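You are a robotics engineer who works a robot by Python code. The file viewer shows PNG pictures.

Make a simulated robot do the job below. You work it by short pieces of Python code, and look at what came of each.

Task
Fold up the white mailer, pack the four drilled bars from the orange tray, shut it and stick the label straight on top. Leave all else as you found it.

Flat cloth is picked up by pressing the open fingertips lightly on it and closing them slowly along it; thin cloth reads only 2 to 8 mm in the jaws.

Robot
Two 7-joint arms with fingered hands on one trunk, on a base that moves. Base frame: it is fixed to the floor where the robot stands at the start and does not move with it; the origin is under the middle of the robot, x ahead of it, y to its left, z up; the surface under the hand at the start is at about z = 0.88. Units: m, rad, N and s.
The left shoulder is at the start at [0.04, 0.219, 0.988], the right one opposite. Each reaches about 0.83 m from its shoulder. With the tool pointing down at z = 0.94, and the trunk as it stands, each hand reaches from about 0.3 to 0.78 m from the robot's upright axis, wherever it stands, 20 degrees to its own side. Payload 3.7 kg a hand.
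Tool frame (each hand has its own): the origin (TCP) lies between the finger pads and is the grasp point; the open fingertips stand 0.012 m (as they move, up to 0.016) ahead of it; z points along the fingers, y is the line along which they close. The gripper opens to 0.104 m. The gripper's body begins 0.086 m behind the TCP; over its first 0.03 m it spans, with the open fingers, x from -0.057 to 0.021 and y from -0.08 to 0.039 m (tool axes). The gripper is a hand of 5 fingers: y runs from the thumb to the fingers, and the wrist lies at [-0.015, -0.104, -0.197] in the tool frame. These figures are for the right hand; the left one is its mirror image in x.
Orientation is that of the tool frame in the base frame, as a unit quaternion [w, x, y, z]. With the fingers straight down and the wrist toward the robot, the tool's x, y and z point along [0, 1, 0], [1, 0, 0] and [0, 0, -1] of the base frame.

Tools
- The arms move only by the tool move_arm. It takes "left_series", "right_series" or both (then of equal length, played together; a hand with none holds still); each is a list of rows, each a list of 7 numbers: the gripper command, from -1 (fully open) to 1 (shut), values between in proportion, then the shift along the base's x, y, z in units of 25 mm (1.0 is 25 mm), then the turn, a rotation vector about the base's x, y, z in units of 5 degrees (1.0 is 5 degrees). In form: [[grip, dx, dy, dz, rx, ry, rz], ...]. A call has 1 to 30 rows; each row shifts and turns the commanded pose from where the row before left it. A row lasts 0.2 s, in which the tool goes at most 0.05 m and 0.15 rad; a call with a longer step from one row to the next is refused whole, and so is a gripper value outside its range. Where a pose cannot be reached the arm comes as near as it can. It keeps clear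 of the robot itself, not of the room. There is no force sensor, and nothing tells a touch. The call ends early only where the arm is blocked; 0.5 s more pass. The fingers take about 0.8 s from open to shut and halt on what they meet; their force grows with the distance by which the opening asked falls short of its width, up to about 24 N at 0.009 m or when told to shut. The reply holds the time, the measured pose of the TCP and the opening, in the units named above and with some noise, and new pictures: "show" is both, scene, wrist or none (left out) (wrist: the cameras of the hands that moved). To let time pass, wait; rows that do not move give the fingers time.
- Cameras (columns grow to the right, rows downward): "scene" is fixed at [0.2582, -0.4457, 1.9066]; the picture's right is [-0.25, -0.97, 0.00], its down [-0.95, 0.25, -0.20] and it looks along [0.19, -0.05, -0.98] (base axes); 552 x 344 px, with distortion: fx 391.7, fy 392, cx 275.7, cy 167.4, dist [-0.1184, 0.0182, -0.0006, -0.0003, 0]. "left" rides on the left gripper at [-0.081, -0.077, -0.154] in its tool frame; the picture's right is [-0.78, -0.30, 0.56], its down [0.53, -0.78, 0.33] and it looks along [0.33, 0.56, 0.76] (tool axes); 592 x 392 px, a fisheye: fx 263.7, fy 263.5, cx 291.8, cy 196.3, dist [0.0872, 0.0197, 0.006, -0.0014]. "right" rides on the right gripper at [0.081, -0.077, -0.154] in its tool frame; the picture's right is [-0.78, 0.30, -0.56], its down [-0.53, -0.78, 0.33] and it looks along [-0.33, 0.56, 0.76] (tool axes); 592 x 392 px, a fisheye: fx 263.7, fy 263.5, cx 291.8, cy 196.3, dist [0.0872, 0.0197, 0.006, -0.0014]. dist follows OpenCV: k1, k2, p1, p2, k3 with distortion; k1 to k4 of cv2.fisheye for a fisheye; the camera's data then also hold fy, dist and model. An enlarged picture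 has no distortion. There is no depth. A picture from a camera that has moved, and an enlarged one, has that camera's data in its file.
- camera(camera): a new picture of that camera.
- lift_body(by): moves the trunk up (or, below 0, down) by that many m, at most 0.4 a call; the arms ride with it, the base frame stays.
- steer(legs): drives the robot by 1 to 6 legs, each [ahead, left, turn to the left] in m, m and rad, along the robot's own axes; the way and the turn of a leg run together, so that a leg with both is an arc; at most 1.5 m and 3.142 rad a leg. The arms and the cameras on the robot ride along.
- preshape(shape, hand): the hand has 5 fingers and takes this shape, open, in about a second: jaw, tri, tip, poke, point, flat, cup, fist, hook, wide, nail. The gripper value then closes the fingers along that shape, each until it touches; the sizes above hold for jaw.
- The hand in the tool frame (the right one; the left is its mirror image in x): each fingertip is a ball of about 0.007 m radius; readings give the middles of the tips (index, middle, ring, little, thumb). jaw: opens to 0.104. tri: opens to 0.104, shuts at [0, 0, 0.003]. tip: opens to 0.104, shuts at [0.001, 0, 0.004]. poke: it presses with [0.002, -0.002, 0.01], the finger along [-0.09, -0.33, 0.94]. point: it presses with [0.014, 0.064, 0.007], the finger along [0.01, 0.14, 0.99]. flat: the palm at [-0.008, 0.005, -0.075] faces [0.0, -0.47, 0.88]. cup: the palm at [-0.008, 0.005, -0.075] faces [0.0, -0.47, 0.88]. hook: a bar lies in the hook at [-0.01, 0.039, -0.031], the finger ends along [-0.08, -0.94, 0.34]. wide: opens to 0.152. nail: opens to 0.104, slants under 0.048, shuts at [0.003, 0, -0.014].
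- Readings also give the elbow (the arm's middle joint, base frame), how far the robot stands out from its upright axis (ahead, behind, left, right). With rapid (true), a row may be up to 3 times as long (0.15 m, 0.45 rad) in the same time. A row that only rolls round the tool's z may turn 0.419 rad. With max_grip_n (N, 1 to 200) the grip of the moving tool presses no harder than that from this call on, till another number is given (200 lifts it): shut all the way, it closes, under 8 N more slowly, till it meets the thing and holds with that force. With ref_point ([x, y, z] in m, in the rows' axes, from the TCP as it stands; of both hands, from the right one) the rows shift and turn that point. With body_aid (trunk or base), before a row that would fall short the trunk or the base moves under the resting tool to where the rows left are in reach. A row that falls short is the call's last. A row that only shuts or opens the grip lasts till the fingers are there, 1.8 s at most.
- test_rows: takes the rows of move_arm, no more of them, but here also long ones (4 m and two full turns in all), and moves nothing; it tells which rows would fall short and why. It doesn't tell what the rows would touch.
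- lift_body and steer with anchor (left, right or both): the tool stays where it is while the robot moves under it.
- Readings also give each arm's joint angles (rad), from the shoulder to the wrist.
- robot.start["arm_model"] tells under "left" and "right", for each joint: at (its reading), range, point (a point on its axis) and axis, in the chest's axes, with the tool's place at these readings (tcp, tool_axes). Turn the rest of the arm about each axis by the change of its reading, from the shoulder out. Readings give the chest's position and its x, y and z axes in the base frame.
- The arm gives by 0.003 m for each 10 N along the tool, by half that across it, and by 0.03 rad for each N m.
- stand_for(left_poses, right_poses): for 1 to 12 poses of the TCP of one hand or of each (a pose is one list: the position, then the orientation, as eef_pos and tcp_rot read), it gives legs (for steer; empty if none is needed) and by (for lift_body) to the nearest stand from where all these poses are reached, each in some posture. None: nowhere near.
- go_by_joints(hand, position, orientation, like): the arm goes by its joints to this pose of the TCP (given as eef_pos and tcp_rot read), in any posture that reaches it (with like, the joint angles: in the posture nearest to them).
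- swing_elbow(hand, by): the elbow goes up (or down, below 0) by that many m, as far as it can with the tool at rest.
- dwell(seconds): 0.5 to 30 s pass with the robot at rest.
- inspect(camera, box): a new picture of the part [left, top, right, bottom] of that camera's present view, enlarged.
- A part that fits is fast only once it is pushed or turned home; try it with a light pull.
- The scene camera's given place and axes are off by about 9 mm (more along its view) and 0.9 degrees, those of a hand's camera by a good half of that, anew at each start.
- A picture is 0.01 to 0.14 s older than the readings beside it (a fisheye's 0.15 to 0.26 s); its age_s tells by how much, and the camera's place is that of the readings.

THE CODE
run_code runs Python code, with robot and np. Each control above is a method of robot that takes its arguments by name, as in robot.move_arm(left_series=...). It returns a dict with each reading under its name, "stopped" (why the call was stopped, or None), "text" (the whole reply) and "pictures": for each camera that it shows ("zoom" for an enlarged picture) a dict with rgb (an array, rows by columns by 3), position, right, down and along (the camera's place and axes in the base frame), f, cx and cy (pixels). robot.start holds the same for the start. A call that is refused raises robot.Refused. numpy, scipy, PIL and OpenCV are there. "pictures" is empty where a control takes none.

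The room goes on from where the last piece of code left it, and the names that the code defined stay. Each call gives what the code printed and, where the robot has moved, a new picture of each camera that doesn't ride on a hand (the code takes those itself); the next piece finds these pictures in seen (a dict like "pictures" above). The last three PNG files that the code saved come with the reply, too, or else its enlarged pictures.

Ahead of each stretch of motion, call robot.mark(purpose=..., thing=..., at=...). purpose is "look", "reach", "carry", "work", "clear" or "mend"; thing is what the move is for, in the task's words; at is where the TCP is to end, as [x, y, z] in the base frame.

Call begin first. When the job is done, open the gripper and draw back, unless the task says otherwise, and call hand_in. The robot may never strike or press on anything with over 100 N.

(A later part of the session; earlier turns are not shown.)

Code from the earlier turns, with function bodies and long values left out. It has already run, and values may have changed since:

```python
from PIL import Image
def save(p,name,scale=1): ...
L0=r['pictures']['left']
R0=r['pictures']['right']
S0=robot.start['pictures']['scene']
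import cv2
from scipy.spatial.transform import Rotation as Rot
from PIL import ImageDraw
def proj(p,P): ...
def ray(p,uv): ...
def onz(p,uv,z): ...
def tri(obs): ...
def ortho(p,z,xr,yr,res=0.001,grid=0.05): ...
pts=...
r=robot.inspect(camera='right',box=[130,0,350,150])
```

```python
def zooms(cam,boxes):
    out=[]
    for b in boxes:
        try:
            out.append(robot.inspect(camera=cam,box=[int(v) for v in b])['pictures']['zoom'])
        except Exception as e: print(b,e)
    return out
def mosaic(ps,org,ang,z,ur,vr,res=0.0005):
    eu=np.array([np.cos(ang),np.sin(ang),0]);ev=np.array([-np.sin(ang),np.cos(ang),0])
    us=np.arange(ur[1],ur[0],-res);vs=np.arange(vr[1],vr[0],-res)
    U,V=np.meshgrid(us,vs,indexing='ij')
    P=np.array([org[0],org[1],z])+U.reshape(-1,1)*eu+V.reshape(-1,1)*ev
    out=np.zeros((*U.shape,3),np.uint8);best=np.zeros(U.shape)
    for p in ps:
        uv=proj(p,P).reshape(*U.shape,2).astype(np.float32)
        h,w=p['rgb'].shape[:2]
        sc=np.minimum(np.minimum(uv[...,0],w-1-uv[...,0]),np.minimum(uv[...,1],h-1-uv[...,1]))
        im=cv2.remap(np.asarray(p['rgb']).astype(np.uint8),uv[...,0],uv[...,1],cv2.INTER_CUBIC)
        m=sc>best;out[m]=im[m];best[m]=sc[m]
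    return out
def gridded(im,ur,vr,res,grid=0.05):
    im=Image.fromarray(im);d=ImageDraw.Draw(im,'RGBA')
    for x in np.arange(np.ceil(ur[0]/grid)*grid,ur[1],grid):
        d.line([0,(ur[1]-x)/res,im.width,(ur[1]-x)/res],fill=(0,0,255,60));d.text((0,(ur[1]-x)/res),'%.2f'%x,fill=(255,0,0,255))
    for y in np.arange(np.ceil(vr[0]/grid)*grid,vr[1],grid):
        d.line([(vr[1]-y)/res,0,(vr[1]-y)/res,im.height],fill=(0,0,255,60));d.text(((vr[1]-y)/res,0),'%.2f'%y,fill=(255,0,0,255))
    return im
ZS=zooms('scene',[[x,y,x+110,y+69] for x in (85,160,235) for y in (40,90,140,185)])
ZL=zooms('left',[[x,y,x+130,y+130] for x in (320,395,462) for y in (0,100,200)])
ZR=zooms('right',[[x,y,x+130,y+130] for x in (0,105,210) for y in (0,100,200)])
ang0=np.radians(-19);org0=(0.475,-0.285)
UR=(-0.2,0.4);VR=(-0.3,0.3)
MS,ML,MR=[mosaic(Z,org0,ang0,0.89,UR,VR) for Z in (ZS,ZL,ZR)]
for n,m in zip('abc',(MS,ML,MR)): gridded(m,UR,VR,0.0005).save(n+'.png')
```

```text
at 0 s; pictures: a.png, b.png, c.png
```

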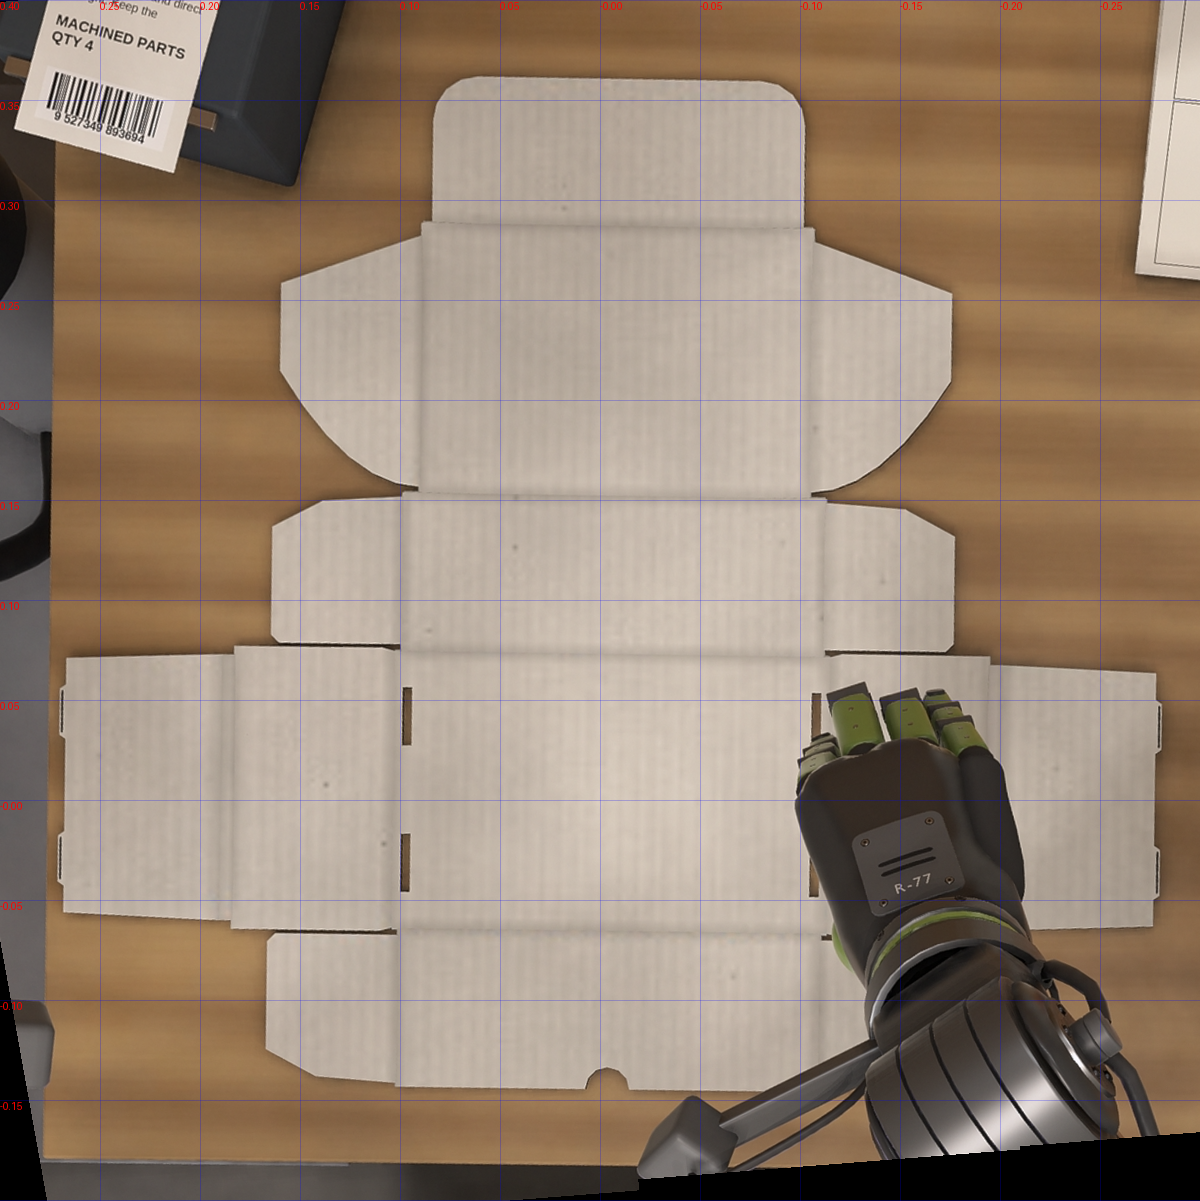

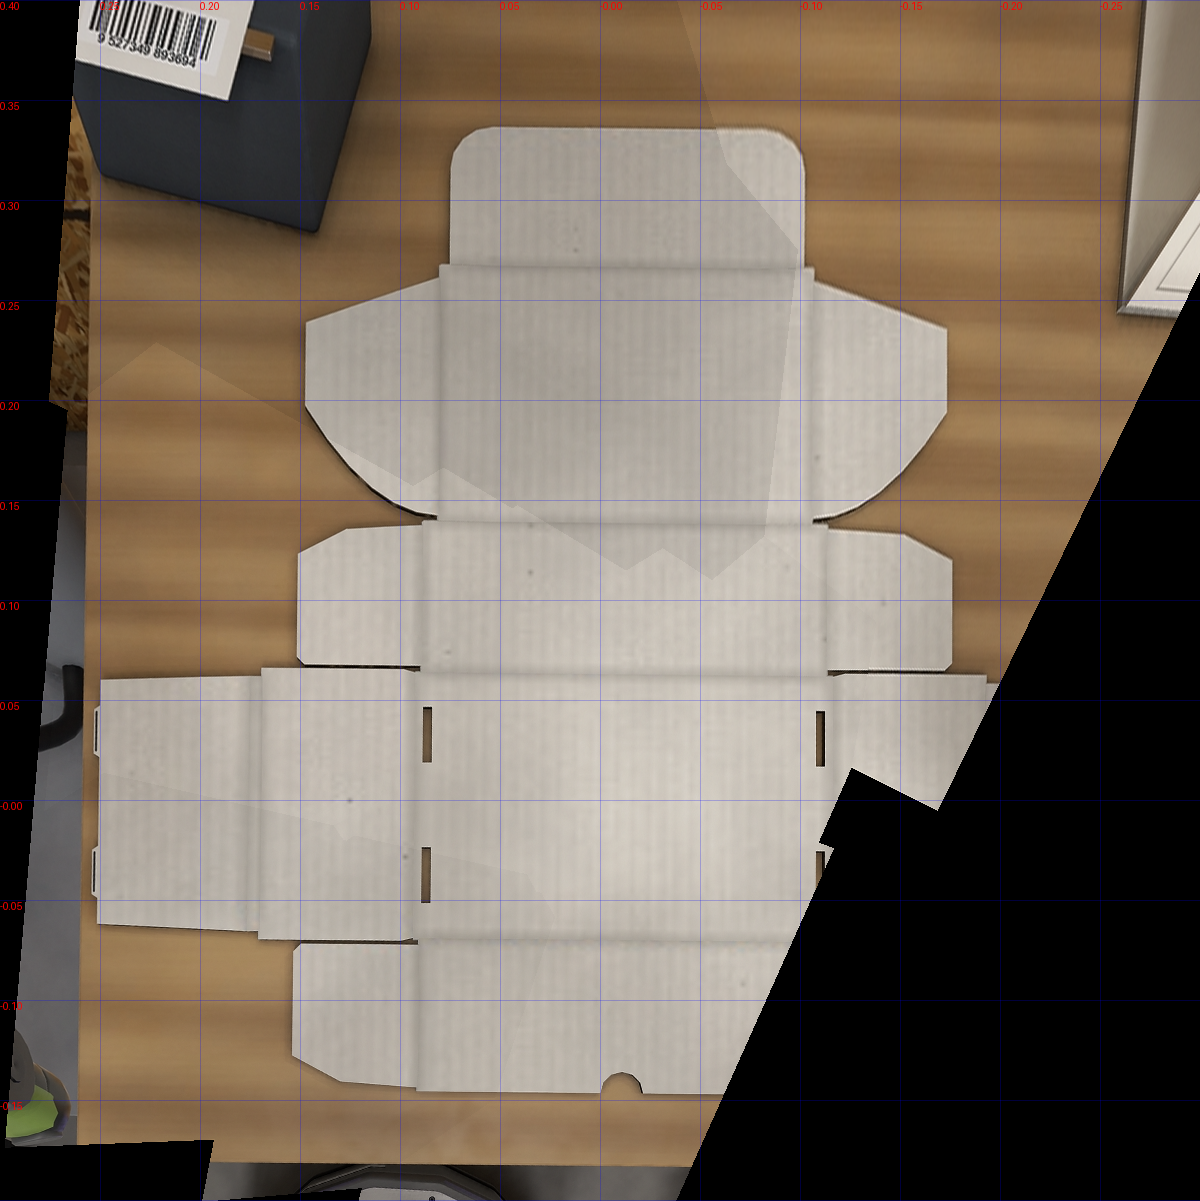

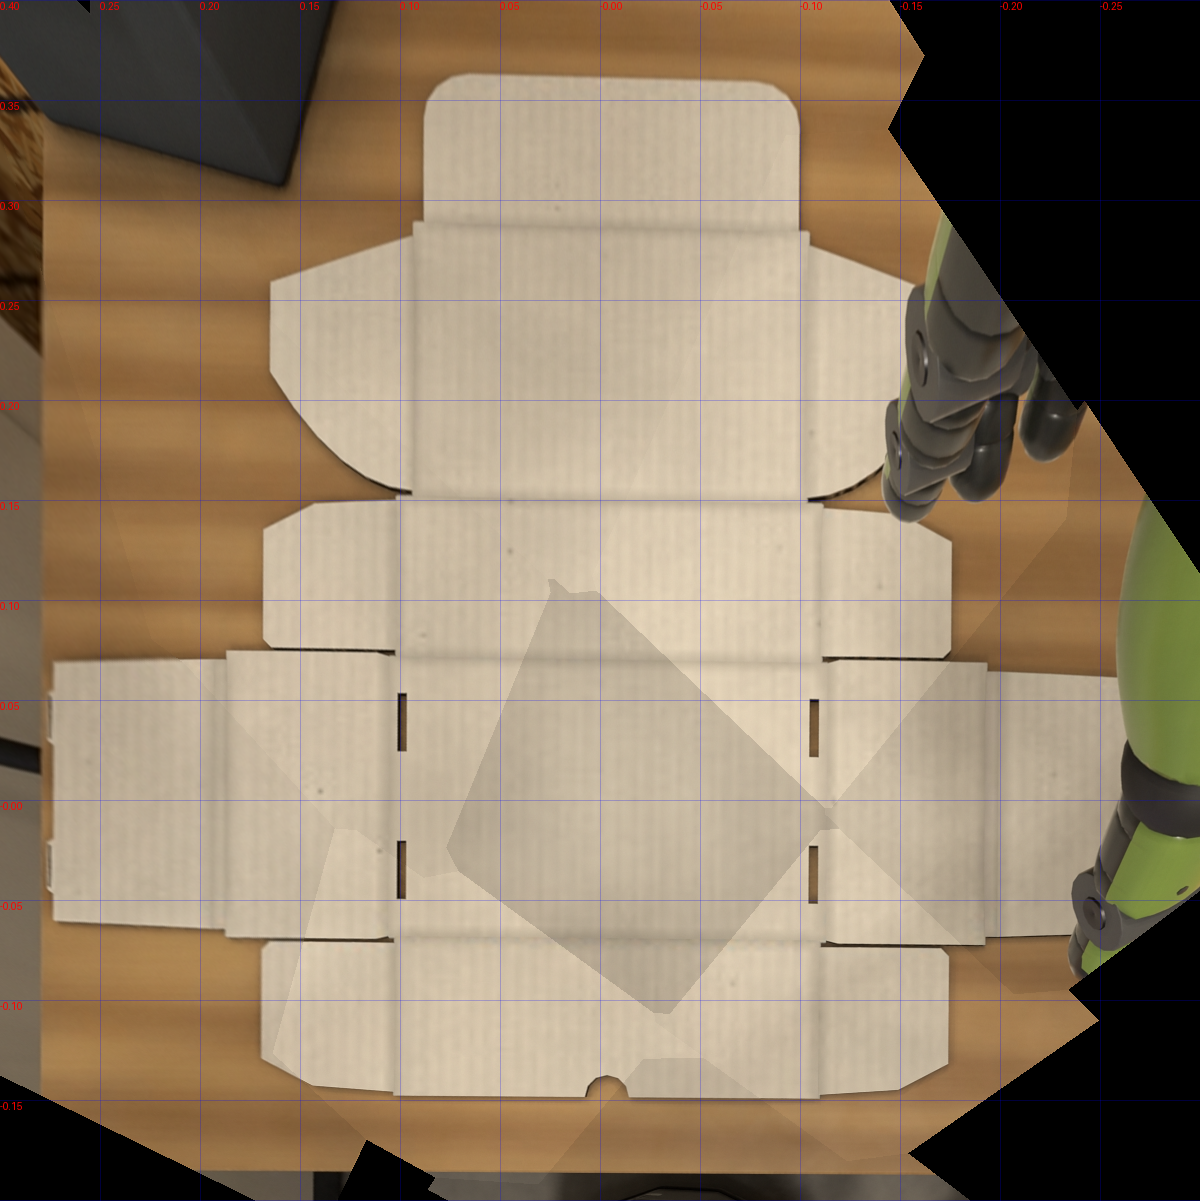

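```python
from scipy.optimize import least_squares
corr_pts=[((66,658),(100,680),(54,661)),((63,912),(97,923),(53,920)),((234,646),(261,668),(226,651)),((231,928),(258,938),(226,936)),
((422,222),(440,264),(413,221)),((814,228),(814,268),(809,231)),((281,283),(306,322),(271,282)),((952,293),(947,329),None),
((955,537),(952,560),(951,541)),((990,657),(986,675),(987,663)),((395,1086),(416,1090),(393,1095)),((266,1049),(292,1055),(261,1058)),
((585,1089),(601,1093),(585,1097)),((407,716),(427,735),(402,722)),((405,862),(426,875),(401,870)),((272,527),(298,554),(263,530))]
def mos2w(px,org=org0,ang=ang0,z=0.89,ur=UR,vr=VR,res=0.0005):
    u=ur[1]-px[1]*res;v=vr[1]-px[0]*res
    return np.array([org[0]+u*np.cos(ang)-v*np.sin(ang),org[1]+u*np.sin(ang)+v*np.cos(ang),z])
cams0=[S0,L0,R0]
def Rc(p): return np.array([p['right'],p['down'],p['along']]).T
obs=[]
for i,c in enumerate(corr_pts):
    for j,px in enumerate(c):
        if px is None: continue
        d=mos2w(px)-cams0[j]['position'];d/=np.linalg.norm(d)
        obs.append((i,j,Rc(cams0[j]).T@d))
N=len(corr_pts)
def resid(x,hfix=None):
    h=x[0];C=x[1:19].reshape(3,6);P=x[19:].reshape(N,2);r=[]
    for i,j,d in obs:
        R=Rc(cams0[j]);o=cams0[j]['position']+R@C[j,:3];dw=R@Rot.from_rotvec(C[j,3:]).apply(d)
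        q=o+dw*(h-o[2])/dw[2];r+=list((q[:2]-P[i])/0.0005)
    r+=list(C[0,:3]/[0.004,0.004,0.007])+list(C[0,3:]/0.009)
    for j in (1,2): r+=list(C[j,:3]/[0.0025,0.0025,0.004])+list(C[j,3:]/0.0055)
    if hfix: r.append((h-hfix)/0.0001)
    return np.array(r)
x0=np.r_[0.89,np.zeros(18),np.array([mos2w(c[0])[:2] for c in corr_pts]).ravel()]
for hf in (None,0.88,0.885,0.89):
    s=least_squares(resid,x0,args=(hf,));print(hf,s.cost*2,s.x[0]);print(s.x[1:19].reshape(3,6))
    if hf is None: print('sd',np.sqrt(np.linalg.inv(s.jac.T@s.jac)[0,0]))
```

```text
None 29.152833068285847 0.8861933247402359
[[ 0.0007  0.0004  0.0109 -0.0027  0.0048 -0.0041]
 [-0.0048  0.0004 -0.0046  0.0071 -0.0021 -0.0042]
 [ 0.0009  0.0026  0.0073 -0.0103  0.004  -0.006 ]]
sd 0.004623938640169613
0.88 30.94312760979172 0.8800028901184798
[[ 0.0017 -0.0002  0.0063 -0.0018  0.0056 -0.0041]
 [-0.0049  0.0007 -0.0018  0.0072 -0.0023 -0.0043]
 [ 0.0001  0.0035  0.0099 -0.0104  0.0042 -0.0061]]
0.885 29.2193193240255 0.8850005571299326
[[ 0.0009  0.0003  0.01   -0.0025  0.0049 -0.0041]
 [-0.0048  0.0005 -0.0041  0.0071 -0.0021 -0.0042]
 [ 0.0008  0.0028  0.0078 -0.0103  0.0041 -0.006 ]]
0.89 29.82961043853809 0.889998221911938
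[[ 0.0001  0.0007  0.0137 -0.0033  0.0043 -0.0041]
 [-0.0047  0.0002 -0.0064  0.007  -0.002  -0.0041]
 [ 0.0014  0.002   0.0057 -0.0102  0.0039 -0.0059]]
at 0 s; pictures: none, as the robot has not moved
```

```python
s=least_squares(resid,x0,args=(0.884,))
CC=dict(zip(('scene','left','right'),s.x[1:19].reshape(3,6)))
def fix(p,cam):
    q=dict(p);R=Rc(p);c=CC[cam]
    q['position']=p['position']+R@c[:3];R2=R@Rot.from_rotvec(c[3:]).as_matrix()
    q['right'],q['down'],q['along']=R2.T
    return q
def s2w(px,z=0.884):
    d=mos2w(px)-S0['position'];d/=np.linalg.norm(d);f=fix(S0,'scene');dw=Rc(f)@(Rc(S0).T@d)
    return f['position']+dw*(z-f['position'][2])/dw[2]
A=[s2w(p) for p in ((234,646),(231,928),(990,657))]
lidL,lidR=s2w((422,222)),s2w((814,228))
cen=(A[1]+A[2])/2;ev_=A[0]-A[2];ang=np.arctan2(ev_[1],ev_[0])-np.pi/2
print(cen,np.degrees(ang))
def toB(P,cen=cen,ang=ang):
    d=np.asarray(P)-cen;return np.array([d[0]*np.cos(ang)+d[1]*np.sin(ang),-d[0]*np.sin(ang)+d[1]*np.cos(ang),d[2]])
for n,p in dict(wingtipL=(66,658),wingtipR=(1156,674),outL=(234,646),outLn=(231,928),lidL=(422,222),lidR=(814,228),tuck=(600,78),lidcr=(418,492),backcr=(600,653),frontcr=(600,932),fwL=(395,1086),earFL=(266,1049),earBL=(272,527),earBR=(955,537),dustL=(281,283),dustL2=(280,371),tableFL=(44,1158),tableF=(600,1166),tableL=(55,200),slot=(407,688),slot2=(407,744),disp=(293,186),card=(1136,273)).items(): print(n,toB(s2w(p)))
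print('robot in B',toB([0,0,0.884]))
AM=robot.start['arm_model']
def fk(hand,q):
    m=AM[hand];R=np.eye(3);t=np.zeros(3);pts=[];axs=[]
    for i in range(7):
        a=np.array(m['axis'][i]);a=a/np.linalg.norm(a);p=np.array(m['point'][i])
        pts.append(R@p+t);axs.append(R@a)
        Ri=Rot.from_rotvec(a*(q[i]-m['at'][i])).as_matrix()
        t=R@(p-Ri@p)+t;R=R@Ri
    return R@np.array(m['tcp'])+t,R@np.array(m['tool_axes']).T,np.array(pts),np.array(axs)
def ik(hand,p,Rt,q0,it=80,margin=0.05):
    lo,hi=np.array(AM[hand]['range']).T;q=np.array(q0,float)
    for _ in range(it):
        P,R,pts,ax=fk(hand,q)
        e=np.r_[p-P,0.3*Rot.from_matrix(Rt@R.T).as_rotvec()]
        if np.linalg.norm(e)<2e-4:break
        J=np.r_[np.cross(ax,P-pts).T,0.3*ax.T]
        dq=J.T@np.linalg.solve(J@J.T+1e-4*np.eye(6),e)
        bad=((q<=lo+margin+1e-6)&(dq<0))|((q>=hi-margin-1e-6)&(dq>0))
        if bad.any():
            J[:,bad]=0;dq=J.T@np.linalg.solve(J@J.T+1e-4*np.eye(6),e)
        dq*=min(1,0.3/max(np.abs(dq).max(),1e-9))
        q=np.clip(q+dq,lo+margin,hi-margin)
    return q,np.linalg.norm(e),pts
```

```text
[ 0.4728 -0.2979  0.884 ] -19.58882240084042
wingtipL [0.0629 0.2712 0.    ]
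wingtipR [ 0.0628 -0.2706  0.    ]
outL [0.0701 0.188  0.    ]
outLn [-0.0701  0.1877  0.    ]
lidL [0.2821 0.0974 0.    ]
lidR [ 0.2822 -0.0973  0.    ]
tuck [0.3551 0.01   0.    ]
lidcr [0.148  0.0977 0.    ]
backcr [0.0693 0.0063 0.    ]
frontcr [-0.0696  0.0045  0.    ]
fwL [-0.1476  0.1054  0.    ]
earFL [-0.13    0.1696  0.    ]
earBL [0.1295 0.1699 0.    ]
earBR [ 0.1296 -0.1695  0.    ]
dustL [0.2508 0.167  0.    ]
dustL2 [0.207  0.1669 0.    ]
tableFL [-0.1857  0.279   0.    ]
tableF [-0.186  0.003  0.   ]
tableL [0.2902 0.2795 0.    ]
slot [0.0505 0.1019 0.    ]
slot2 [0.0226 0.1016 0.    ]
disp [0.299  0.1616 0.    ]
card [ 0.2624 -0.2579  0.    ]
robot in B [-0.5454  0.1221  0.    ]
at 0 s; pictures: none, as the robot has not moved
```

```python
R0m=np.array([[0,1,0],[1,0,0],[0,0,-1.]]).T
def ori(yaw=0,pitch=0,roll=0):
    # pitch>0: fingers swing up toward the tool's heading (+y tool); roll about heading
    return (Rot.from_euler('z',yaw,degrees=True)*Rot.from_euler('x',roll,degrees=True)*Rot.from_euler('y',-pitch,degrees=True)).as_matrix()@R0m
rng=np.random.default_rng(0)
def best(hand,p,R,n=14):
    lo,hi=np.array(AM[hand]['range']).T;b=None
    for k in range(n):
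        q0=[0.5,0.8,-0.5 if hand=='left' else 0.5,1.4,0,0,0] if k==0 else lo+(hi-lo)*rng.uniform(0.15,0.85,7)
        q,e,pts=ik(hand,p,R,q0,60)
        if e<1e-3:
            m=np.minimum(q-lo,hi-q).min()
            if b is None or m>b[0]: b=(m,q,pts)
    return b
tests={'hold':((0,0.05,0.01),ori(-20)),'wing':((0,0.27,0.01),ori(-90)),'wingtop':((0,0.11,0.16),ori(-90,30)),'sq':((0,0.105,0.02),ori(-90)),'dust':((0.23,0.17,0.01),ori(-90)),'lid':((0,0.08,0.14),ori(-90,60)),'front':((-0.15,0,0.01),ori(0)),'front-20':((-0.15,0,0.01),ori(0,-20)),'ear':((0,0.14,0.05),ori(-90,50))}
import time
t=time.time()
for D in (0.5,):
  for hz in (0.988,1.1,1.2):
    out=[]
    for n,(p,R) in tests.items():
        b=best('left',np.array(p)+[D,0,0.884-hz],R,8)
        out.append('%s %s'%(n,'--' if b is None else '%.2f'%b[0]))
    print(D,hz,out)
print(time.time()-t)
```

```text
0.5 0.988 ['hold 0.44', 'wing 0.27', 'wingtop 0.75', 'sq 0.63', 'dust --', 'lid 0.61', 'front 0.20', 'front-20 0.50', 'ear 0.84']
0.5 1.1 ['hold 0.61', 'wing 0.67', 'wingtop 0.68', 'sq 0.69', 'dust --', 'lid 1.00', 'front 0.23', 'front-20 0.21', 'ear 0.73']
0.5 1.2 ['hold 0.49', 'wing 0.49', 'wingtop 0.70', 'sq 0.60', 'dust --', 'lid 0.86', 'front 0.31', 'front-20 0.40', 'ear 0.77']
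5.916340351104736
at 0 s; pictures: none, as the robot has not moved
```

```python
def leg_to(xy,head,cur):
    th=head-cur[2];c,s_=np.cos(cur[2]),np.sin(cur[2]);d=np.array(xy)-cur[:2]
    d=np.array([c*d[0]+s_*d[1],-s_*d[0]+c*d[1]])
    V=np.eye(2) if abs(th)<1e-6 else np.array([[np.sin(th),-(1-np.cos(th))],[1-np.cos(th),np.sin(th)]])/th
    a=np.linalg.solve(V,d);return [float(a[0]),float(a[1]),float(th)]
eu=np.array([np.cos(ang),np.sin(ang),0]);ev=np.array([-np.sin(ang),np.cos(ang),0])
tgt=(cen-0.5*eu)[:2]
leg=leg_to(tgt,ang,np.array(robot.start['robot x, y, heading']));print(leg)
robot.mark(purpose='reach',thing='white mailer',at=[float(v) for v in cen])
r=robot.lift_body(by=0.12)
r=robot.steer(legs=[leg]);print(r['text'])
ST=r
```

```text
[0.023939284080634445, -0.1289258421576152, -0.3438894474830858]
clock: 3.9
left_eef_pos: [0.4152, -0.3529, 1.2204]
left_tcp_rot: [-0.002, 0.817, 0.577, 0.002]
left_finger_gap: 0.1035
left_shape: jaw
left_fingertips: [[-0.0057, 0.0573, 0.0028], [0.0113, 0.0584, 0.004], [0.0276, 0.06, 0.0003], [0.0428, 0.0568, -0.0186], [-0.0007, -0.0591, 0.0022]]
left_joint angles: [2.248, 0.031, -1.424, 1.227, -1.59, 1.721, -1.946]
left_elbow: [0.3422, -0.0302, 1.3103]
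right_eef_pos: [0.207, -0.651, 1.1733]
right_tcp_rot: [-0.002, 0.817, 0.576, 0.002]
right_finger_gap: 0.1037
right_shape: jaw
right_fingertips: [[0.006, 0.0574, 0.0028], [-0.0102, 0.059, 0.0039], [-0.0285, 0.059, 0.0011], [-0.0429, 0.0571, -0.0193], [-0.0002, -0.0584, 0.0022]]
right_joint angles: [0.356, 1.983, 0.232, 1.82, 1.937, -1.401, 0.326]
right_elbow: [-0.1576, -0.6121, 1.2381]
trunk travel left (down, up): [-0.346, 0.126]
robot x, y, heading: [0.0038, -0.1296, -0.338]
stands out: [0.541, 0.376, 0.273, 0.585]
chest position: [0.0013, -0.1348, 1.1079]
chest axes: [[0.9426, -0.3338, -0.0009], [0.3338, 0.9426, 0.0038], [-0.0004, -0.0039, 1.0]]
at 4 s; pictures: scene
```

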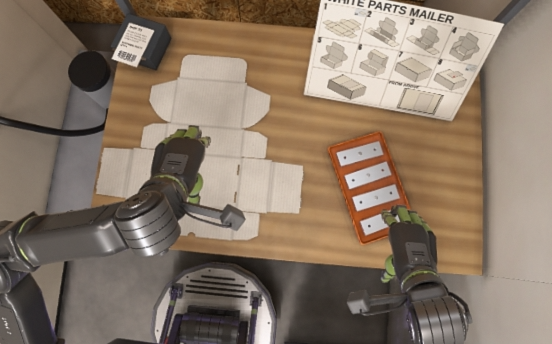

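```python
ZT=0.884
class F: pass
BF=F();BF.c=cen.copy();BF.a=ang
def RB(): return Rot.from_euler('z',BF.a).as_matrix()
def b2w(p): return BF.c+RB()@np.asarray(p,float)
def w2b(P): return (np.asarray(P,float)-BF.c)@RB()
def q2R(q): return Rot.from_quat([q[1],q[2],q[3],q[0]]).as_matrix()
def R2q(R): x,y,z,w=Rot.from_matrix(R).as_quat();return [w,x,y,z]
CMD={h:[np.array(ST[h+'_eef_pos']),q2R(ST[h+'_tcp_rot']),-1.0] for h in ('left','right')}
def poseB(h,st=None):
    st=st or ST
    return w2b(st[h+'_eef_pos']),RB().T@q2R(st[h+'_tcp_rot'])
def ypr(R):
    a=Rot.from_matrix(R@R0m.T).as_euler('ZXY',degrees=True);return np.array([a[0],-a[2],a[1]])
def tipsB(h,st=None):
    st=st or ST;p,R=poseB(h,st);return p+np.array(st[h+'_fingertips'])@R.T
def rep(hs=('left','right')):
    for h in hs:
        p,R=poseB(h);print(h,'tcpB',p,'ypr',ypr(R).round(1),'err',(p-w2b(CMD[h][0])),'gap',ST[h+'_finger_gap'],'q',np.array(ST[h+'_joint angles']).round(2),'elb',w2b(ST[h+'_elbow']).round(2))
        T=tipsB(h);print('   index',T[0],'mid',T[1],'thumb',T[4])
    if ST.get('stopped'): print('STOPPED',ST['stopped'])
def snap(cam,box=None):
    r=robot.camera(camera=cam) if box is None else robot.inspect(camera=cam,box=[int(v) for v in box])
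    return fix(r['pictures'][cam if box is None else 'zoom'],cam)
robot.mark(purpose='reach',thing='front wall of the white mailer',at=[float(v) for v in b2w([-0.125,-0.04,0.01])])
ST=robot.preshape(shape='nail',hand='right');print(ST['text'])
rep()
save(snap('right'),'a.png',2);save(snap('left'),'b.png',2)
```

```text
clock: 4.8
left_eef_pos: [0.4171, -0.3508, 1.2218]
left_tcp_rot: [-0.001, 0.817, 0.577, 0.0]
left_finger_gap: 0.1035
left_shape: jaw
left_fingertips: [[-0.0057, 0.0573, 0.0028], [0.0113, 0.0584, 0.004], [0.0276, 0.06, 0.0003], [0.0428, 0.0568, -0.0186], [-0.0007, -0.0591, 0.0022]]
left_joint angles: [2.248, 0.033, -1.424, 1.227, -1.59, 1.721, -1.946]
left_elbow: [0.3388, -0.0277, 1.3121]
right_eef_pos: [0.2059, -0.6498, 1.1748]
right_tcp_rot: [0.0, 0.817, 0.577, 0.0]
right_finger_gap: 0.1035
right_shape: nail
right_fingertips: [[0.0001, 0.0578, 0.003], [-0.0084, -0.0041, -0.0423], [-0.0254, -0.0078, -0.0508], [-0.0363, -0.0091, -0.057], [-0.0002, -0.0584, 0.0022]]
right_joint angles: [0.358, 1.983, 0.232, 1.82, 1.937, -1.403, 0.326]
right_elbow: [-0.1576, -0.6121, 1.2381]
trunk travel left (down, up): [-0.346, 0.126]
robot x, y, heading: [0.0039, -0.1296, -0.338]
stands out: [0.541, 0.377, 0.275, 0.583]
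chest position: [0.0021, -0.1336, 1.108]
chest axes: [[0.9427, -0.3336, -0.0008], [0.3336, 0.9427, 0.002], [0.0001, -0.0022, 1.0]]
left tcpB [-0.0348 -0.0685  0.3378] ypr [ 0.1 -0.1  0.1] err [0.0011 0.0026 0.0014] gap 0.1035 q [ 2.25  0.03 -1.42  1.23 -1.59  1.72 -1.95] elb [-0.22  0.21  0.43]
   index [ 0.0225 -0.0742  0.3349] mid [ 0.0236 -0.0572  0.3337] thumb [-0.0939 -0.0693  0.3357]
right tcpB [-0.1335 -0.421   0.2908] ypr [ 0.1 -0.   0. ] err [-0.0014  0.0008  0.0015] gap 0.1035 q [ 0.36  1.98  0.23  1.82  1.94 -1.4   0.33] elb [-0.49 -0.51  0.35]
   index [-0.0757 -0.4209  0.2878] mid [-0.1376 -0.4294  0.3331] thumb [-0.1919 -0.4213  0.2886]
at 5 s; pictures: scene, a.png, b.png
```

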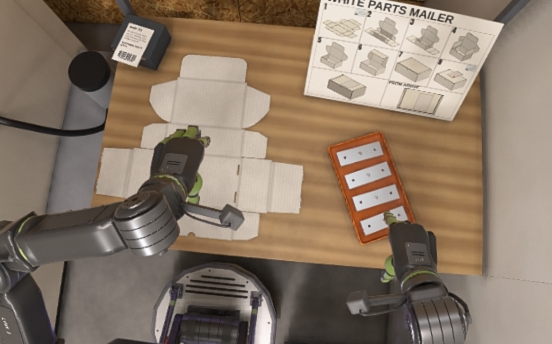

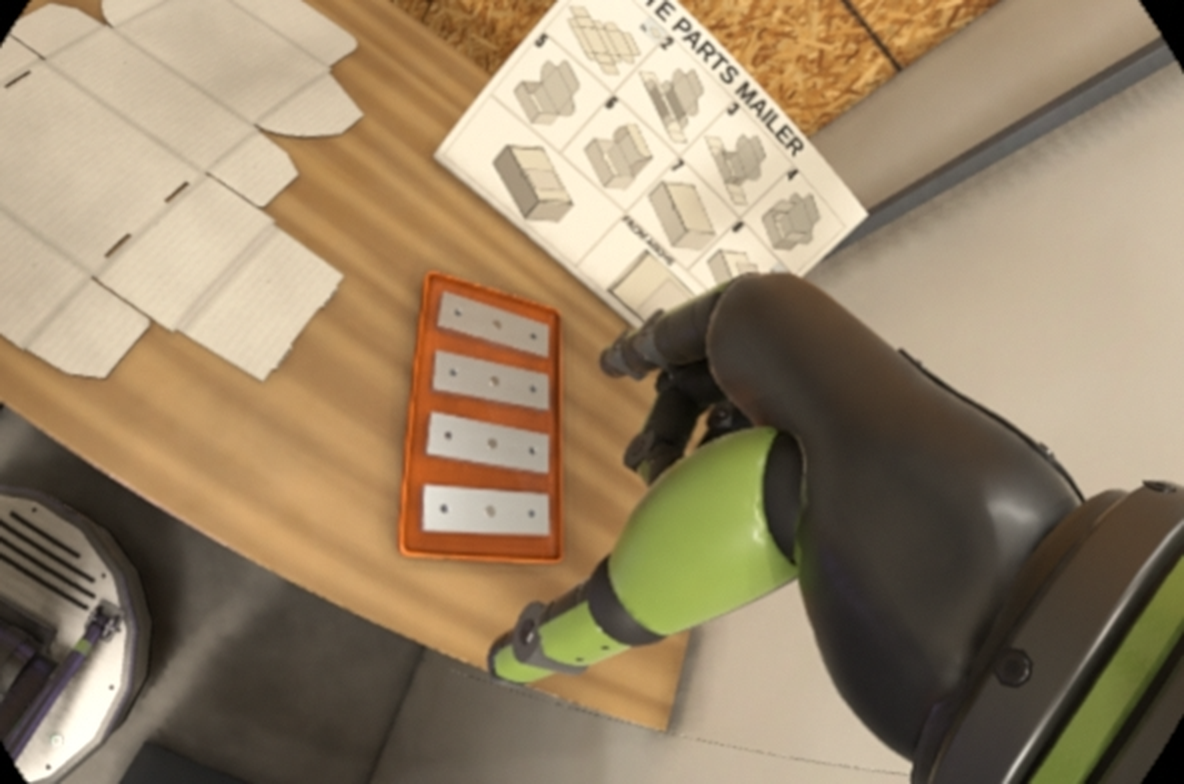

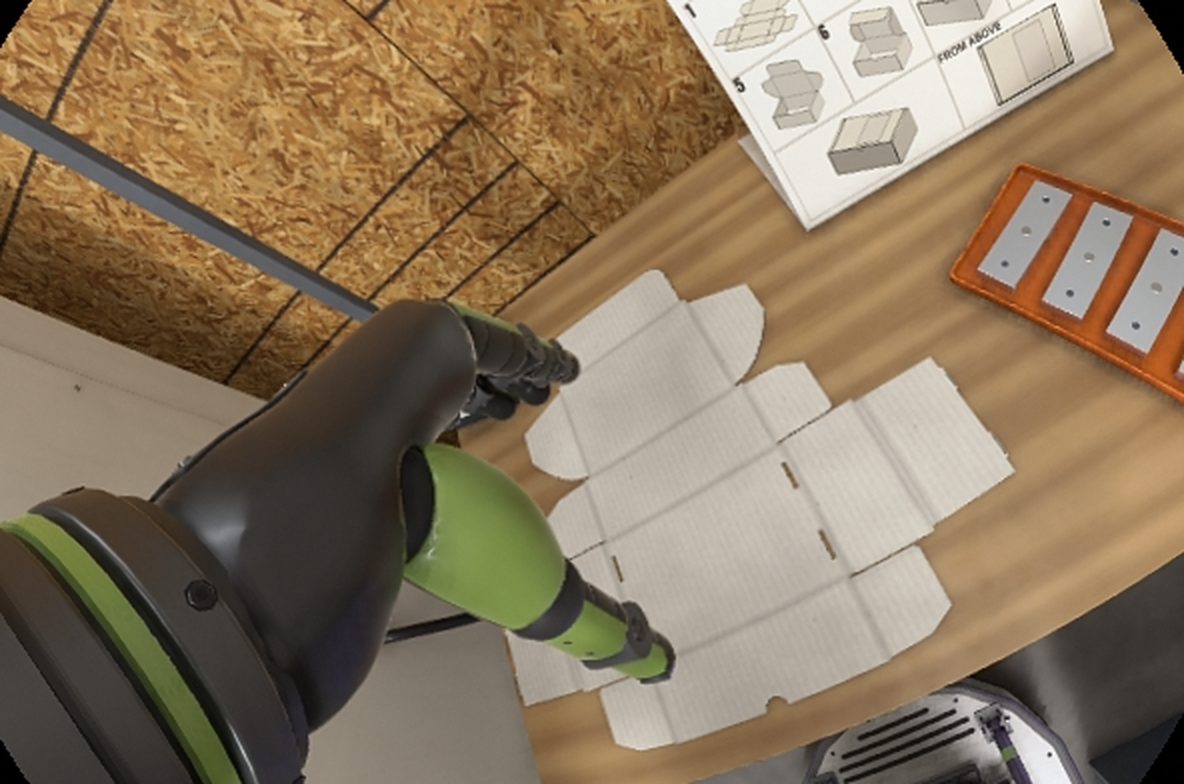

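```python
TR_R=snap('right',[190,128,300,290]);save(TR_R,'a.png',2)
TR_L=snap('left',[470,75,592,205])
CARD_L=snap('left',[455,0,565,65]);save(CARD_L,'b.png',1.6)
z=snap('right',[232,285,302,355]);save(z,'c.png',1.5)
BL1=[snap('left',[x,y,x+130,y+130]) for x in (250,380) for y in (130,255)]
BR1=[snap('right',[x,y,x+110,y+110]) for x in (0,70) for y in (0,90)]
```

```text
at 5 s; pictures: a.png, b.png, c.png
```

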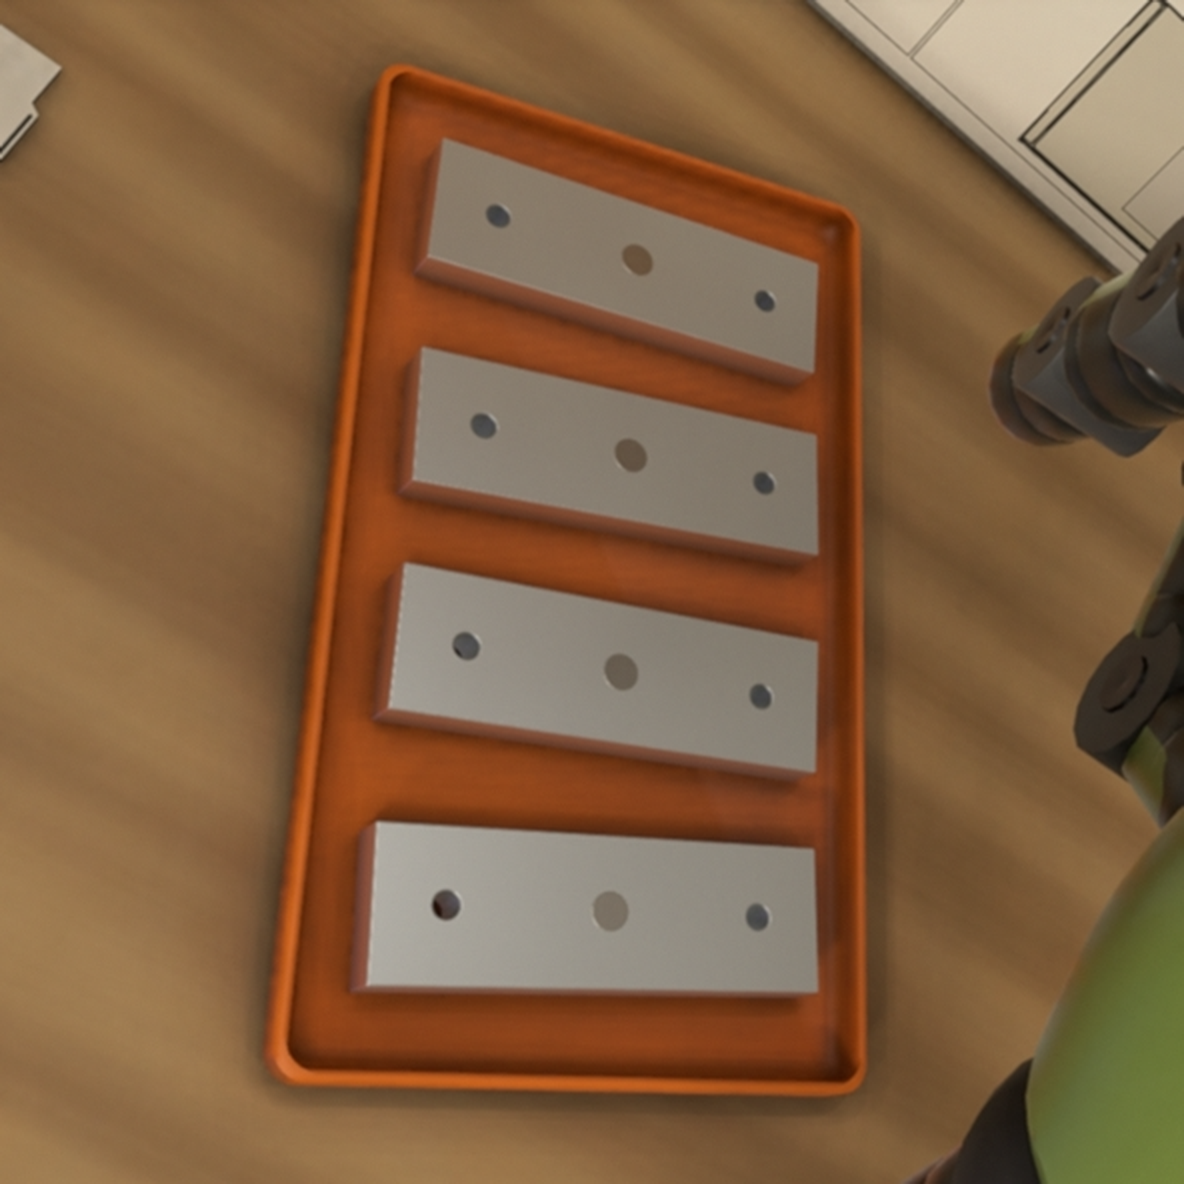

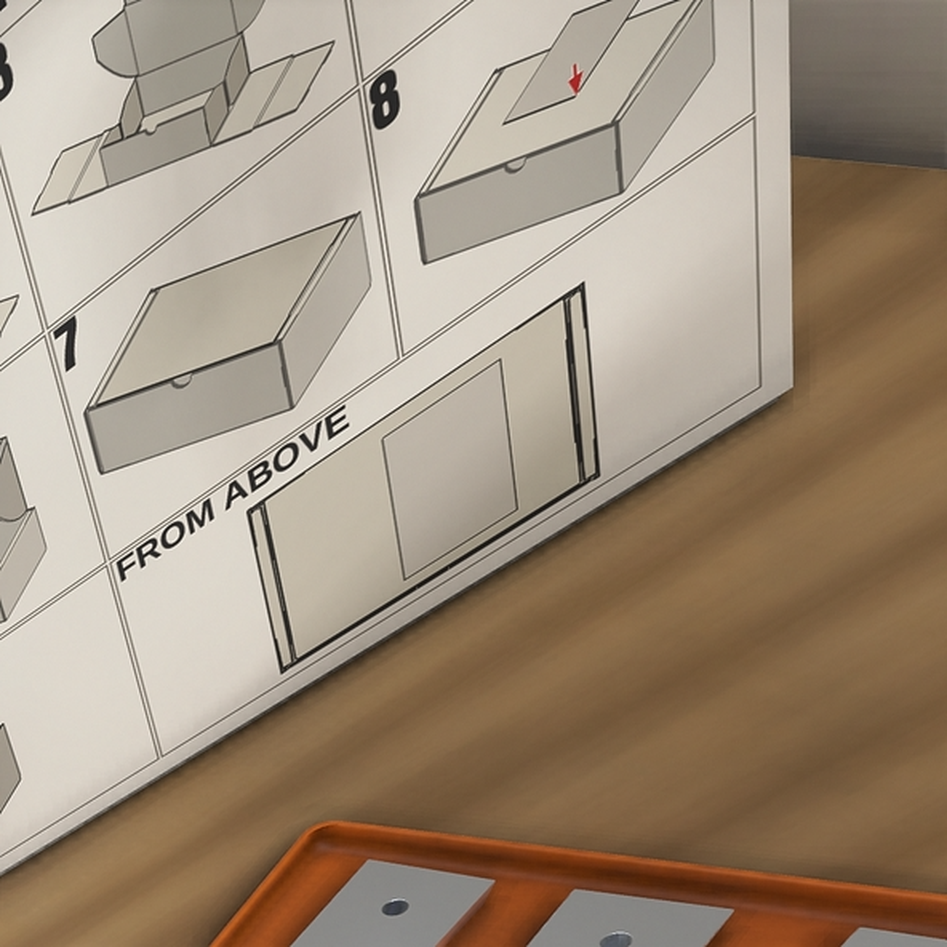

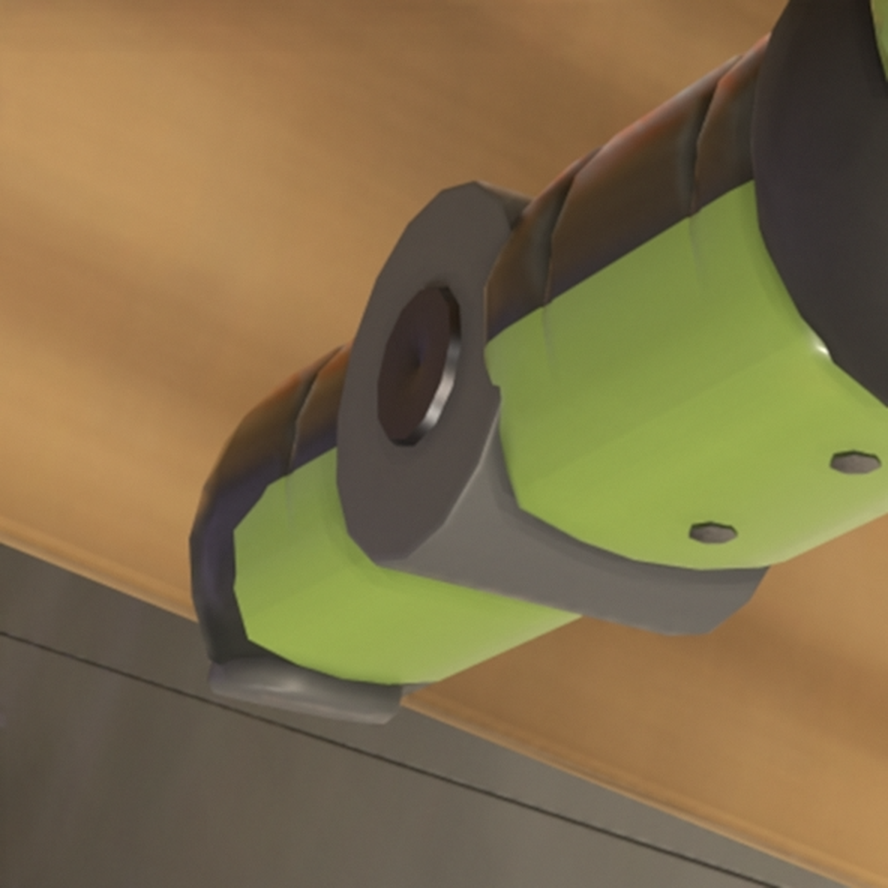

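```python
from scipy.spatial.transform import Slerp
from scipy.interpolate import PchipInterpolator
def gval(o,full=0.104): return float(np.clip(1-2*o/full,-1,1))
def cmdB(h): return w2b(CMD[h][0]),RB().T@CMD[h][1],CMD[h][2]
def dense(h,wps,smooth=True):
    # wps: list of (p,R,g[,speed m/row]) in box frame; None keeps the previous
    p0,R0_,g0=cmdB(h);P=[p0];Rs=[R0_];G=[g0];T=[0.]
    for w in wps:
        p=P[-1] if w[0] is None else np.array(w[0],float);R=Rs[-1] if w[1] is None else w[1];g=G[-1] if w[2] is None else w[2]
        sp=w[3] if len(w)>3 else 0.035
        a=np.linalg.norm(Rot.from_matrix(R@Rs[-1].T).as_rotvec())
        dt=max(np.linalg.norm(p-P[-1])/sp,a/0.125,abs(g-G[-1])/0.5,0.3) if sp>0 else -sp
        P.append(p);Rs.append(R);G.append(g);T.append(T[-1]+dt)
    return np.array(T),np.array(P),Rs,np.array(G),smooth
def sample(d,n):
    T,P,Rs,G,sm=d;t=np.linspace(0,T[-1],n+1)[1:];t[-1]=T[-1]
    p=PchipInterpolator(T,P)(t) if (sm and len(T)>2) else np.stack([np.interp(t,T,P[:,i]) for i in range(3)],1)
    R=Slerp(T,Rot.from_matrix(np.array(Rs)))(t).as_matrix()
    return [(p[i],R[i],float(np.interp(t[i],T,G))) for i in range(n)]
def torows(h,poses):
    p0,R0_=CMD[h][0],CMD[h][1];rows=[]
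    for p,R,g in poses:
        P=b2w(p);Rw=RB()@R
        rows.append([float(np.clip(g,-1,1))]+[float(v) for v in (P-p0)/0.025]+[float(v) for v in np.degrees(Rot.from_matrix(Rw@R0_.T).as_rotvec())/5])
        p0,R0_=P,Rw
    return rows
def plan(left=None,right=None,smooth=True):
    D={h:dense(h,w,smooth) for h,w in (('left',left),('right',right)) if w}
    n=int(np.ceil(max(d[0][-1] for d in D.values())-1e-6))
    while True:
        PS={h:sample(d,n) for h,d in D.items()};RW={h:torows(h,ps) for h,ps in PS.items()}
        if all(np.linalg.norm(r_[1:4])<1.98 and np.linalg.norm(r_[4:])<1.70 for rw in RW.values() for r_ in rw): return PS,RW
        n+=1
def test(left=None,right=None,smooth=True):
    PS,RW=plan(left,right,smooth);n=len(next(iter(RW.values())))
    if n>30:
        k=int(np.ceil(n/30));RW={h:torows(h,ps[k-1::k]+([ps[-1]] if n%k else [])) for h,ps in PS.items()}
    r=robot.test_rows(**{h+'_series':rw for h,rw in RW.items()});print(n,'rows:',r['text'][:900]);return r
def go(left=None,right=None,smooth=True,quiet=False,**kw):
    global ST
    PS,RW=plan(left,right,smooth);n=len(next(iter(RW.values())))
    k=int(np.ceil(n/30));m=int(np.ceil(n/k))
    for i in range(0,n,m):
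        ST=robot.move_arm(**{h+'_series':rw[i:i+m] for h,rw in RW.items()},**kw)
        for h,ps in PS.items():
            p,R,g=ps[min(i+m,n)-1];CMD[h]=[b2w(p),RB()@R,g]
        if ST.get('stopped'):
            print('STOPPED',ST['stopped']);print(ST['text'][:500]);break
    if not quiet: print(n,'rows, t',ST['clock']);rep(tuple(PS))
    return not ST.get('stopped')
def mark(purpose,thing,p): robot.mark(purpose=purpose,thing=thing,at=[float(v) for v in b2w(p)])
def sync(h):
    CMD[h][0]=np.array(ST[h+'_eef_pos']);CMD[h][1]=q2R(ST[h+'_tcp_rot'])
sync('left');sync('right')
Lw=[((0.035,0.07,0.08),ori(-80),1),((0.035,0.07,0.022),None,None,0.02)]
Rw=[((-0.14,-0.05,0.08),ori(0),gval(0.04)),((-0.14,-0.05,0.025),None,None,0.02)]
r=test(Lw,Rw);print(r.keys())
```

```text
17 rows: left hand would fall short: row 9, 10, 11, 12, 13, 14 (row 9: joint 7 at its end (1 is at the shoulder); short by 0.004 m and 0.017 rad; another posture of the arm reaches the last pose; with body_aid the robot looks for a place from which the rows are in reach)
right hand would fall short: row 12, 13, 14, 16 (row 12: joint 1, 2 at its end (1 is at the shoulder); short by 0.021 m and 0.0 rad; another posture of the arm reaches the last pose; with body_aid the robot looks for a place from which the rows are in reach)
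left fingertips at the last pose, as now bent (base frame): [[0.512, -0.3, 0.903], [0.529, -0.303, 0.902], [0.545, -0.307, 0.906], [0.561, -0.307, 0.925], [0.538, -0.185, 0.904]]
right fingertips at the last pose, as now bent (base frame): [[0.38, -0.316, 0.907], [0.319, -0.304, 0.953], [0.309, -0.317, 0.961], [0.304, -0.328, 0.967], [0.27, -0.277, 0.908]]
dict_keys(['stopped', 'text', 'left hand would fall short', 'right hand would fall short', 'left fingertips at the last pose, as now bent (base frame)', 'right fingertips at the last pose, as now bent (base frame)', 'pictures'])
at 5 s; pictures: scene
```

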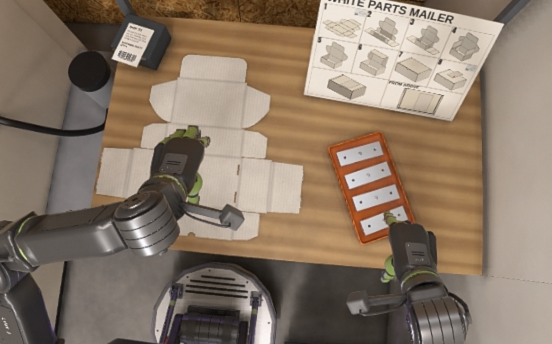

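```python
def toChest(p,R,st=None):
    st=st or ST;C=np.array(st['chest axes']).T;o=np.array(st['chest position'])
    return C.T@(b2w(p)-o),C.T@RB()@R
def fromChest(P,st=None):
    st=st or ST;C=np.array(st['chest axes']).T;o=np.array(st['chest position'])
    return w2b(np.asarray(P)@C.T+o)
def sols(hand,p,R,n=30):
    lo,hi=np.array(AM[hand]['range']).T;out=[];pc,Rc_=toChest(p,R)
    for k in range(n):
        q,e,pts=ik(hand,pc,Rc_,lo+(hi-lo)*rng.uniform(0.1,0.9,7),60)
        if e<1e-3: out.append((np.minimum(q-lo,hi-q).min(),q,fromChest(pts[3])))
    out.sort(key=lambda a:-a[0]);return out
for h,p,R in (('left',(0.035,0.07,0.012),ori(-80)),('right',(-0.14,-0.05,0.012),ori(0)),('right',(-0.14,-0.05,0.012),ori(25)),('right',(0.035,-0.07,0.012),ori(80))):
    print(h,p,ypr(R))
    for m,q,e in sols(h,p,R)[:9]: print('  %.2f'%m,q.round(2),e.round(2))
```

```text
left (0.035, 0.07, 0.012) [-80.  -0.   0.]
  0.66 [ 1.75  0.55 -1.91  1.4  -0.92  0.86  2.33] [-0.18  0.37  0.27]
  0.51 [ 1.08  0.41 -0.78  1.4   1.39 -1.49 -0.65] [-0.19  0.33  0.1 ]
  0.51 [ 1.08  0.4  -0.77  1.4   1.38 -1.5  -0.65] [-0.19  0.33  0.1 ]
  0.51 [ 1.38  0.56 -1.3   1.4  -1.39  1.17  2.49] [-0.18  0.37  0.18]
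  0.50 [ 1.11  0.43 -0.83  1.4  -1.72  1.46  2.5 ] [-0.19  0.34  0.11]
  0.50 [ 1.32  0.55 -1.22  1.4  -1.45  1.22  2.5 ] [-0.19  0.37  0.16]
  0.50 [ 1.14  0.45 -0.89  1.4  -1.67  1.42  2.5 ] [-0.19  0.34  0.11]
  0.49 [ 1.26  0.52 -1.11  1.4  -1.52  1.28  2.51] [-0.19  0.36  0.15]
  0.44 [ 1.03  0.36 -0.68  1.4   1.3  -1.56 -0.66] [-0.19  0.32  0.08]
right (-0.14, -0.05, 0.012) [-0. -0.  0.]
  0.13 [ 2.21  0.25 -2.21  2.38  1.08 -1.15  2.24] [-0.2  -0.28  0.4 ]
  0.13 [ 1.89  0.42 -1.93  2.38  1.01 -1.47  2.05] [-0.17 -0.33  0.31]
  0.13 [ 1.47  0.48 -1.54  2.38 -2.27  1.81 -1.34] [-0.17 -0.35  0.2 ]
  0.10 [ 1.33  0.47 -1.42  2.38  0.8  -1.9   1.71] [-0.17 -0.35  0.16]
  0.06 [ 1.27  0.46 -1.37  2.38  0.77 -1.94  1.67] [-0.18 -0.34  0.14]
  0.06 [ 1.27  0.46 -1.36  2.38  0.77 -1.95  1.66] [-0.18 -0.34  0.14]
  0.05 [ 1.26  0.46 -1.35  2.38 -2.38  1.95 -1.48] [-0.18 -0.34  0.14]
right (-0.14, -0.05, 0.012) [25. -0.  0.]
  0.10 [ 1.61  0.66 -1.68  2.41 -2.25  1.35 -1.73] [-0.2  -0.4   0.23]
  0.10 [ 1.4   0.66 -1.46  2.41  0.86 -1.49  1.29] [-0.2  -0.4   0.18]
  0.10 [ 1.34  0.65 -1.41  2.41  0.85 -1.53  1.26] [-0.2  -0.4   0.17]
  0.10 [ 1.77  0.64 -1.84  2.41 -2.23  1.24 -1.64] [-0.2  -0.39  0.27]
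  0.10 [ 1.69  0.65 -1.75  2.41  0.9  -1.3   1.45] [-0.2  -0.4   0.25]
  0.10 [ 1.03  0.57 -1.09  2.41  0.75 -1.74  1.06] [-0.22 -0.38  0.09]
  0.10 [ 1.12  0.6  -1.18  2.41  0.78 -1.68  1.12] [-0.21 -0.38  0.11]
  0.10 [ 0.94  0.52 -1.    2.41  0.71 -1.8   0.99] [-0.22 -0.36  0.07]
  0.10 [ 2.4   0.25 -2.47  2.41 -2.38  0.68 -1.05] [-0.24 -0.28  0.44]
right (0.035, -0.07, 0.012) [80. -0.  0.]
  0.94 [ 1.49  0.58 -1.49  1.4   1.88 -1.06 -0.67] [-0.18 -0.38  0.2 ]
  0.91 [ 1.45  0.57 -1.43  1.4   1.84 -1.09 -0.66] [-0.18 -0.38  0.2 ]
  0.88 [ 1.57  0.58 -1.62  1.4   1.98 -0.99 -0.7 ] [-0.18 -0.38  0.22]
  0.62 [ 1.76  0.55 -1.92  1.4   2.24 -0.85 -0.81] [-0.18 -0.37  0.27]
  0.53 [ 1.09  0.42 -0.8   1.4   1.4  -1.48 -0.64] [-0.19 -0.33  0.1 ]
  0.50 [ 1.1   0.42 -0.81  1.4  -1.73  1.47  2.5 ] [-0.19 -0.34  0.1 ]
  0.49 [ 1.06  0.39 -0.74  1.4   1.35 -1.52 -0.65] [-0.19 -0.33  0.09]
  0.46 [ 1.04  0.37 -0.69  1.4   1.32 -1.55 -0.66] [-0.19 -0.32  0.09]
  0.38 [ 0.99  0.3  -0.58  1.4   1.22 -1.63 -0.68] [-0.19 -0.3   0.07]
at 5 s; pictures: none, as the robot has not moved
```

```python
def gj(h,p,R,like):
    global ST
    ST=robot.go_by_joints(hand=h,position=[float(v) for v in b2w(p)],orientation=[float(v) for v in R2q(RB()@R)],like=[float(v) for v in like])
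    CMD[h][0]=b2w(p);CMD[h][1]=RB()@R
    print(ST['clock'],ST.get('stopped'));rep((h,))
mark('reach','base of the white mailer',(0.035,0.07,0.012))
gj('left',(0.035,0.07,0.11),ori(-80),[1.6,0.58,-1.55,1.4,1.88,-1.06,-0.67])
mark('reach','front wall of the white mailer',(-0.14,-0.05,0.025))
gj('right',(-0.14,-0.05,0.11),ori(0),[1.89,0.42,-1.93,2.38,1.01,-1.47,2.05])
Lw=[((0.035,0.07,0.021),None,1,0.02)]
Rw=[((-0.14,-0.05,0.022),None,gval(0.04),0.02)]
r=test(Lw,Rw)
```

```text
10.6 None
left tcpB [0.0349 0.0705 0.1111] ypr [-79.8   0.1  -0.1] err [-0.0001  0.0005  0.0011] gap 0.1036 q [ 1.63  0.56 -1.4   1.37  1.94 -1.24 -0.61] elb [-0.19  0.37  0.25]
   index [0.0395 0.0131 0.1084] mid [0.0564 0.015  0.1072] thumb [0.0238 0.1285 0.1088]
15.0 None
right tcpB [-0.1397 -0.0505  0.1099] ypr [ 0.1  0.1 -0.1] err [ 0.0003 -0.0005 -0.0001] gap 0.1039 q [ 2.08  0.49 -1.69  2.34  1.35 -1.52  1.86] elb [-0.2  -0.35  0.36]
   index [-0.0821 -0.0504  0.1079] mid [-0.1439 -0.0589  0.1566] thumb [-0.1992 -0.0503  0.1077]
5 rows: every row is in reach
left fingertips at the last pose, as now bent (base frame): [[0.514, -0.3, 0.902], [0.53, -0.304, 0.901], [0.547, -0.308, 0.905], [0.562, -0.307, 0.924], [0.539, -0.186, 0.903]]
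right fingertips at the last pose, as now bent (base frame): [[0.379, -0.318, 0.904], [0.317, -0.305, 0.953], [0.309, -0.319, 0.961], [0.305, -0.329, 0.968], [0.268, -0.278, 0.904]]
at 15 s; pictures: scene
```

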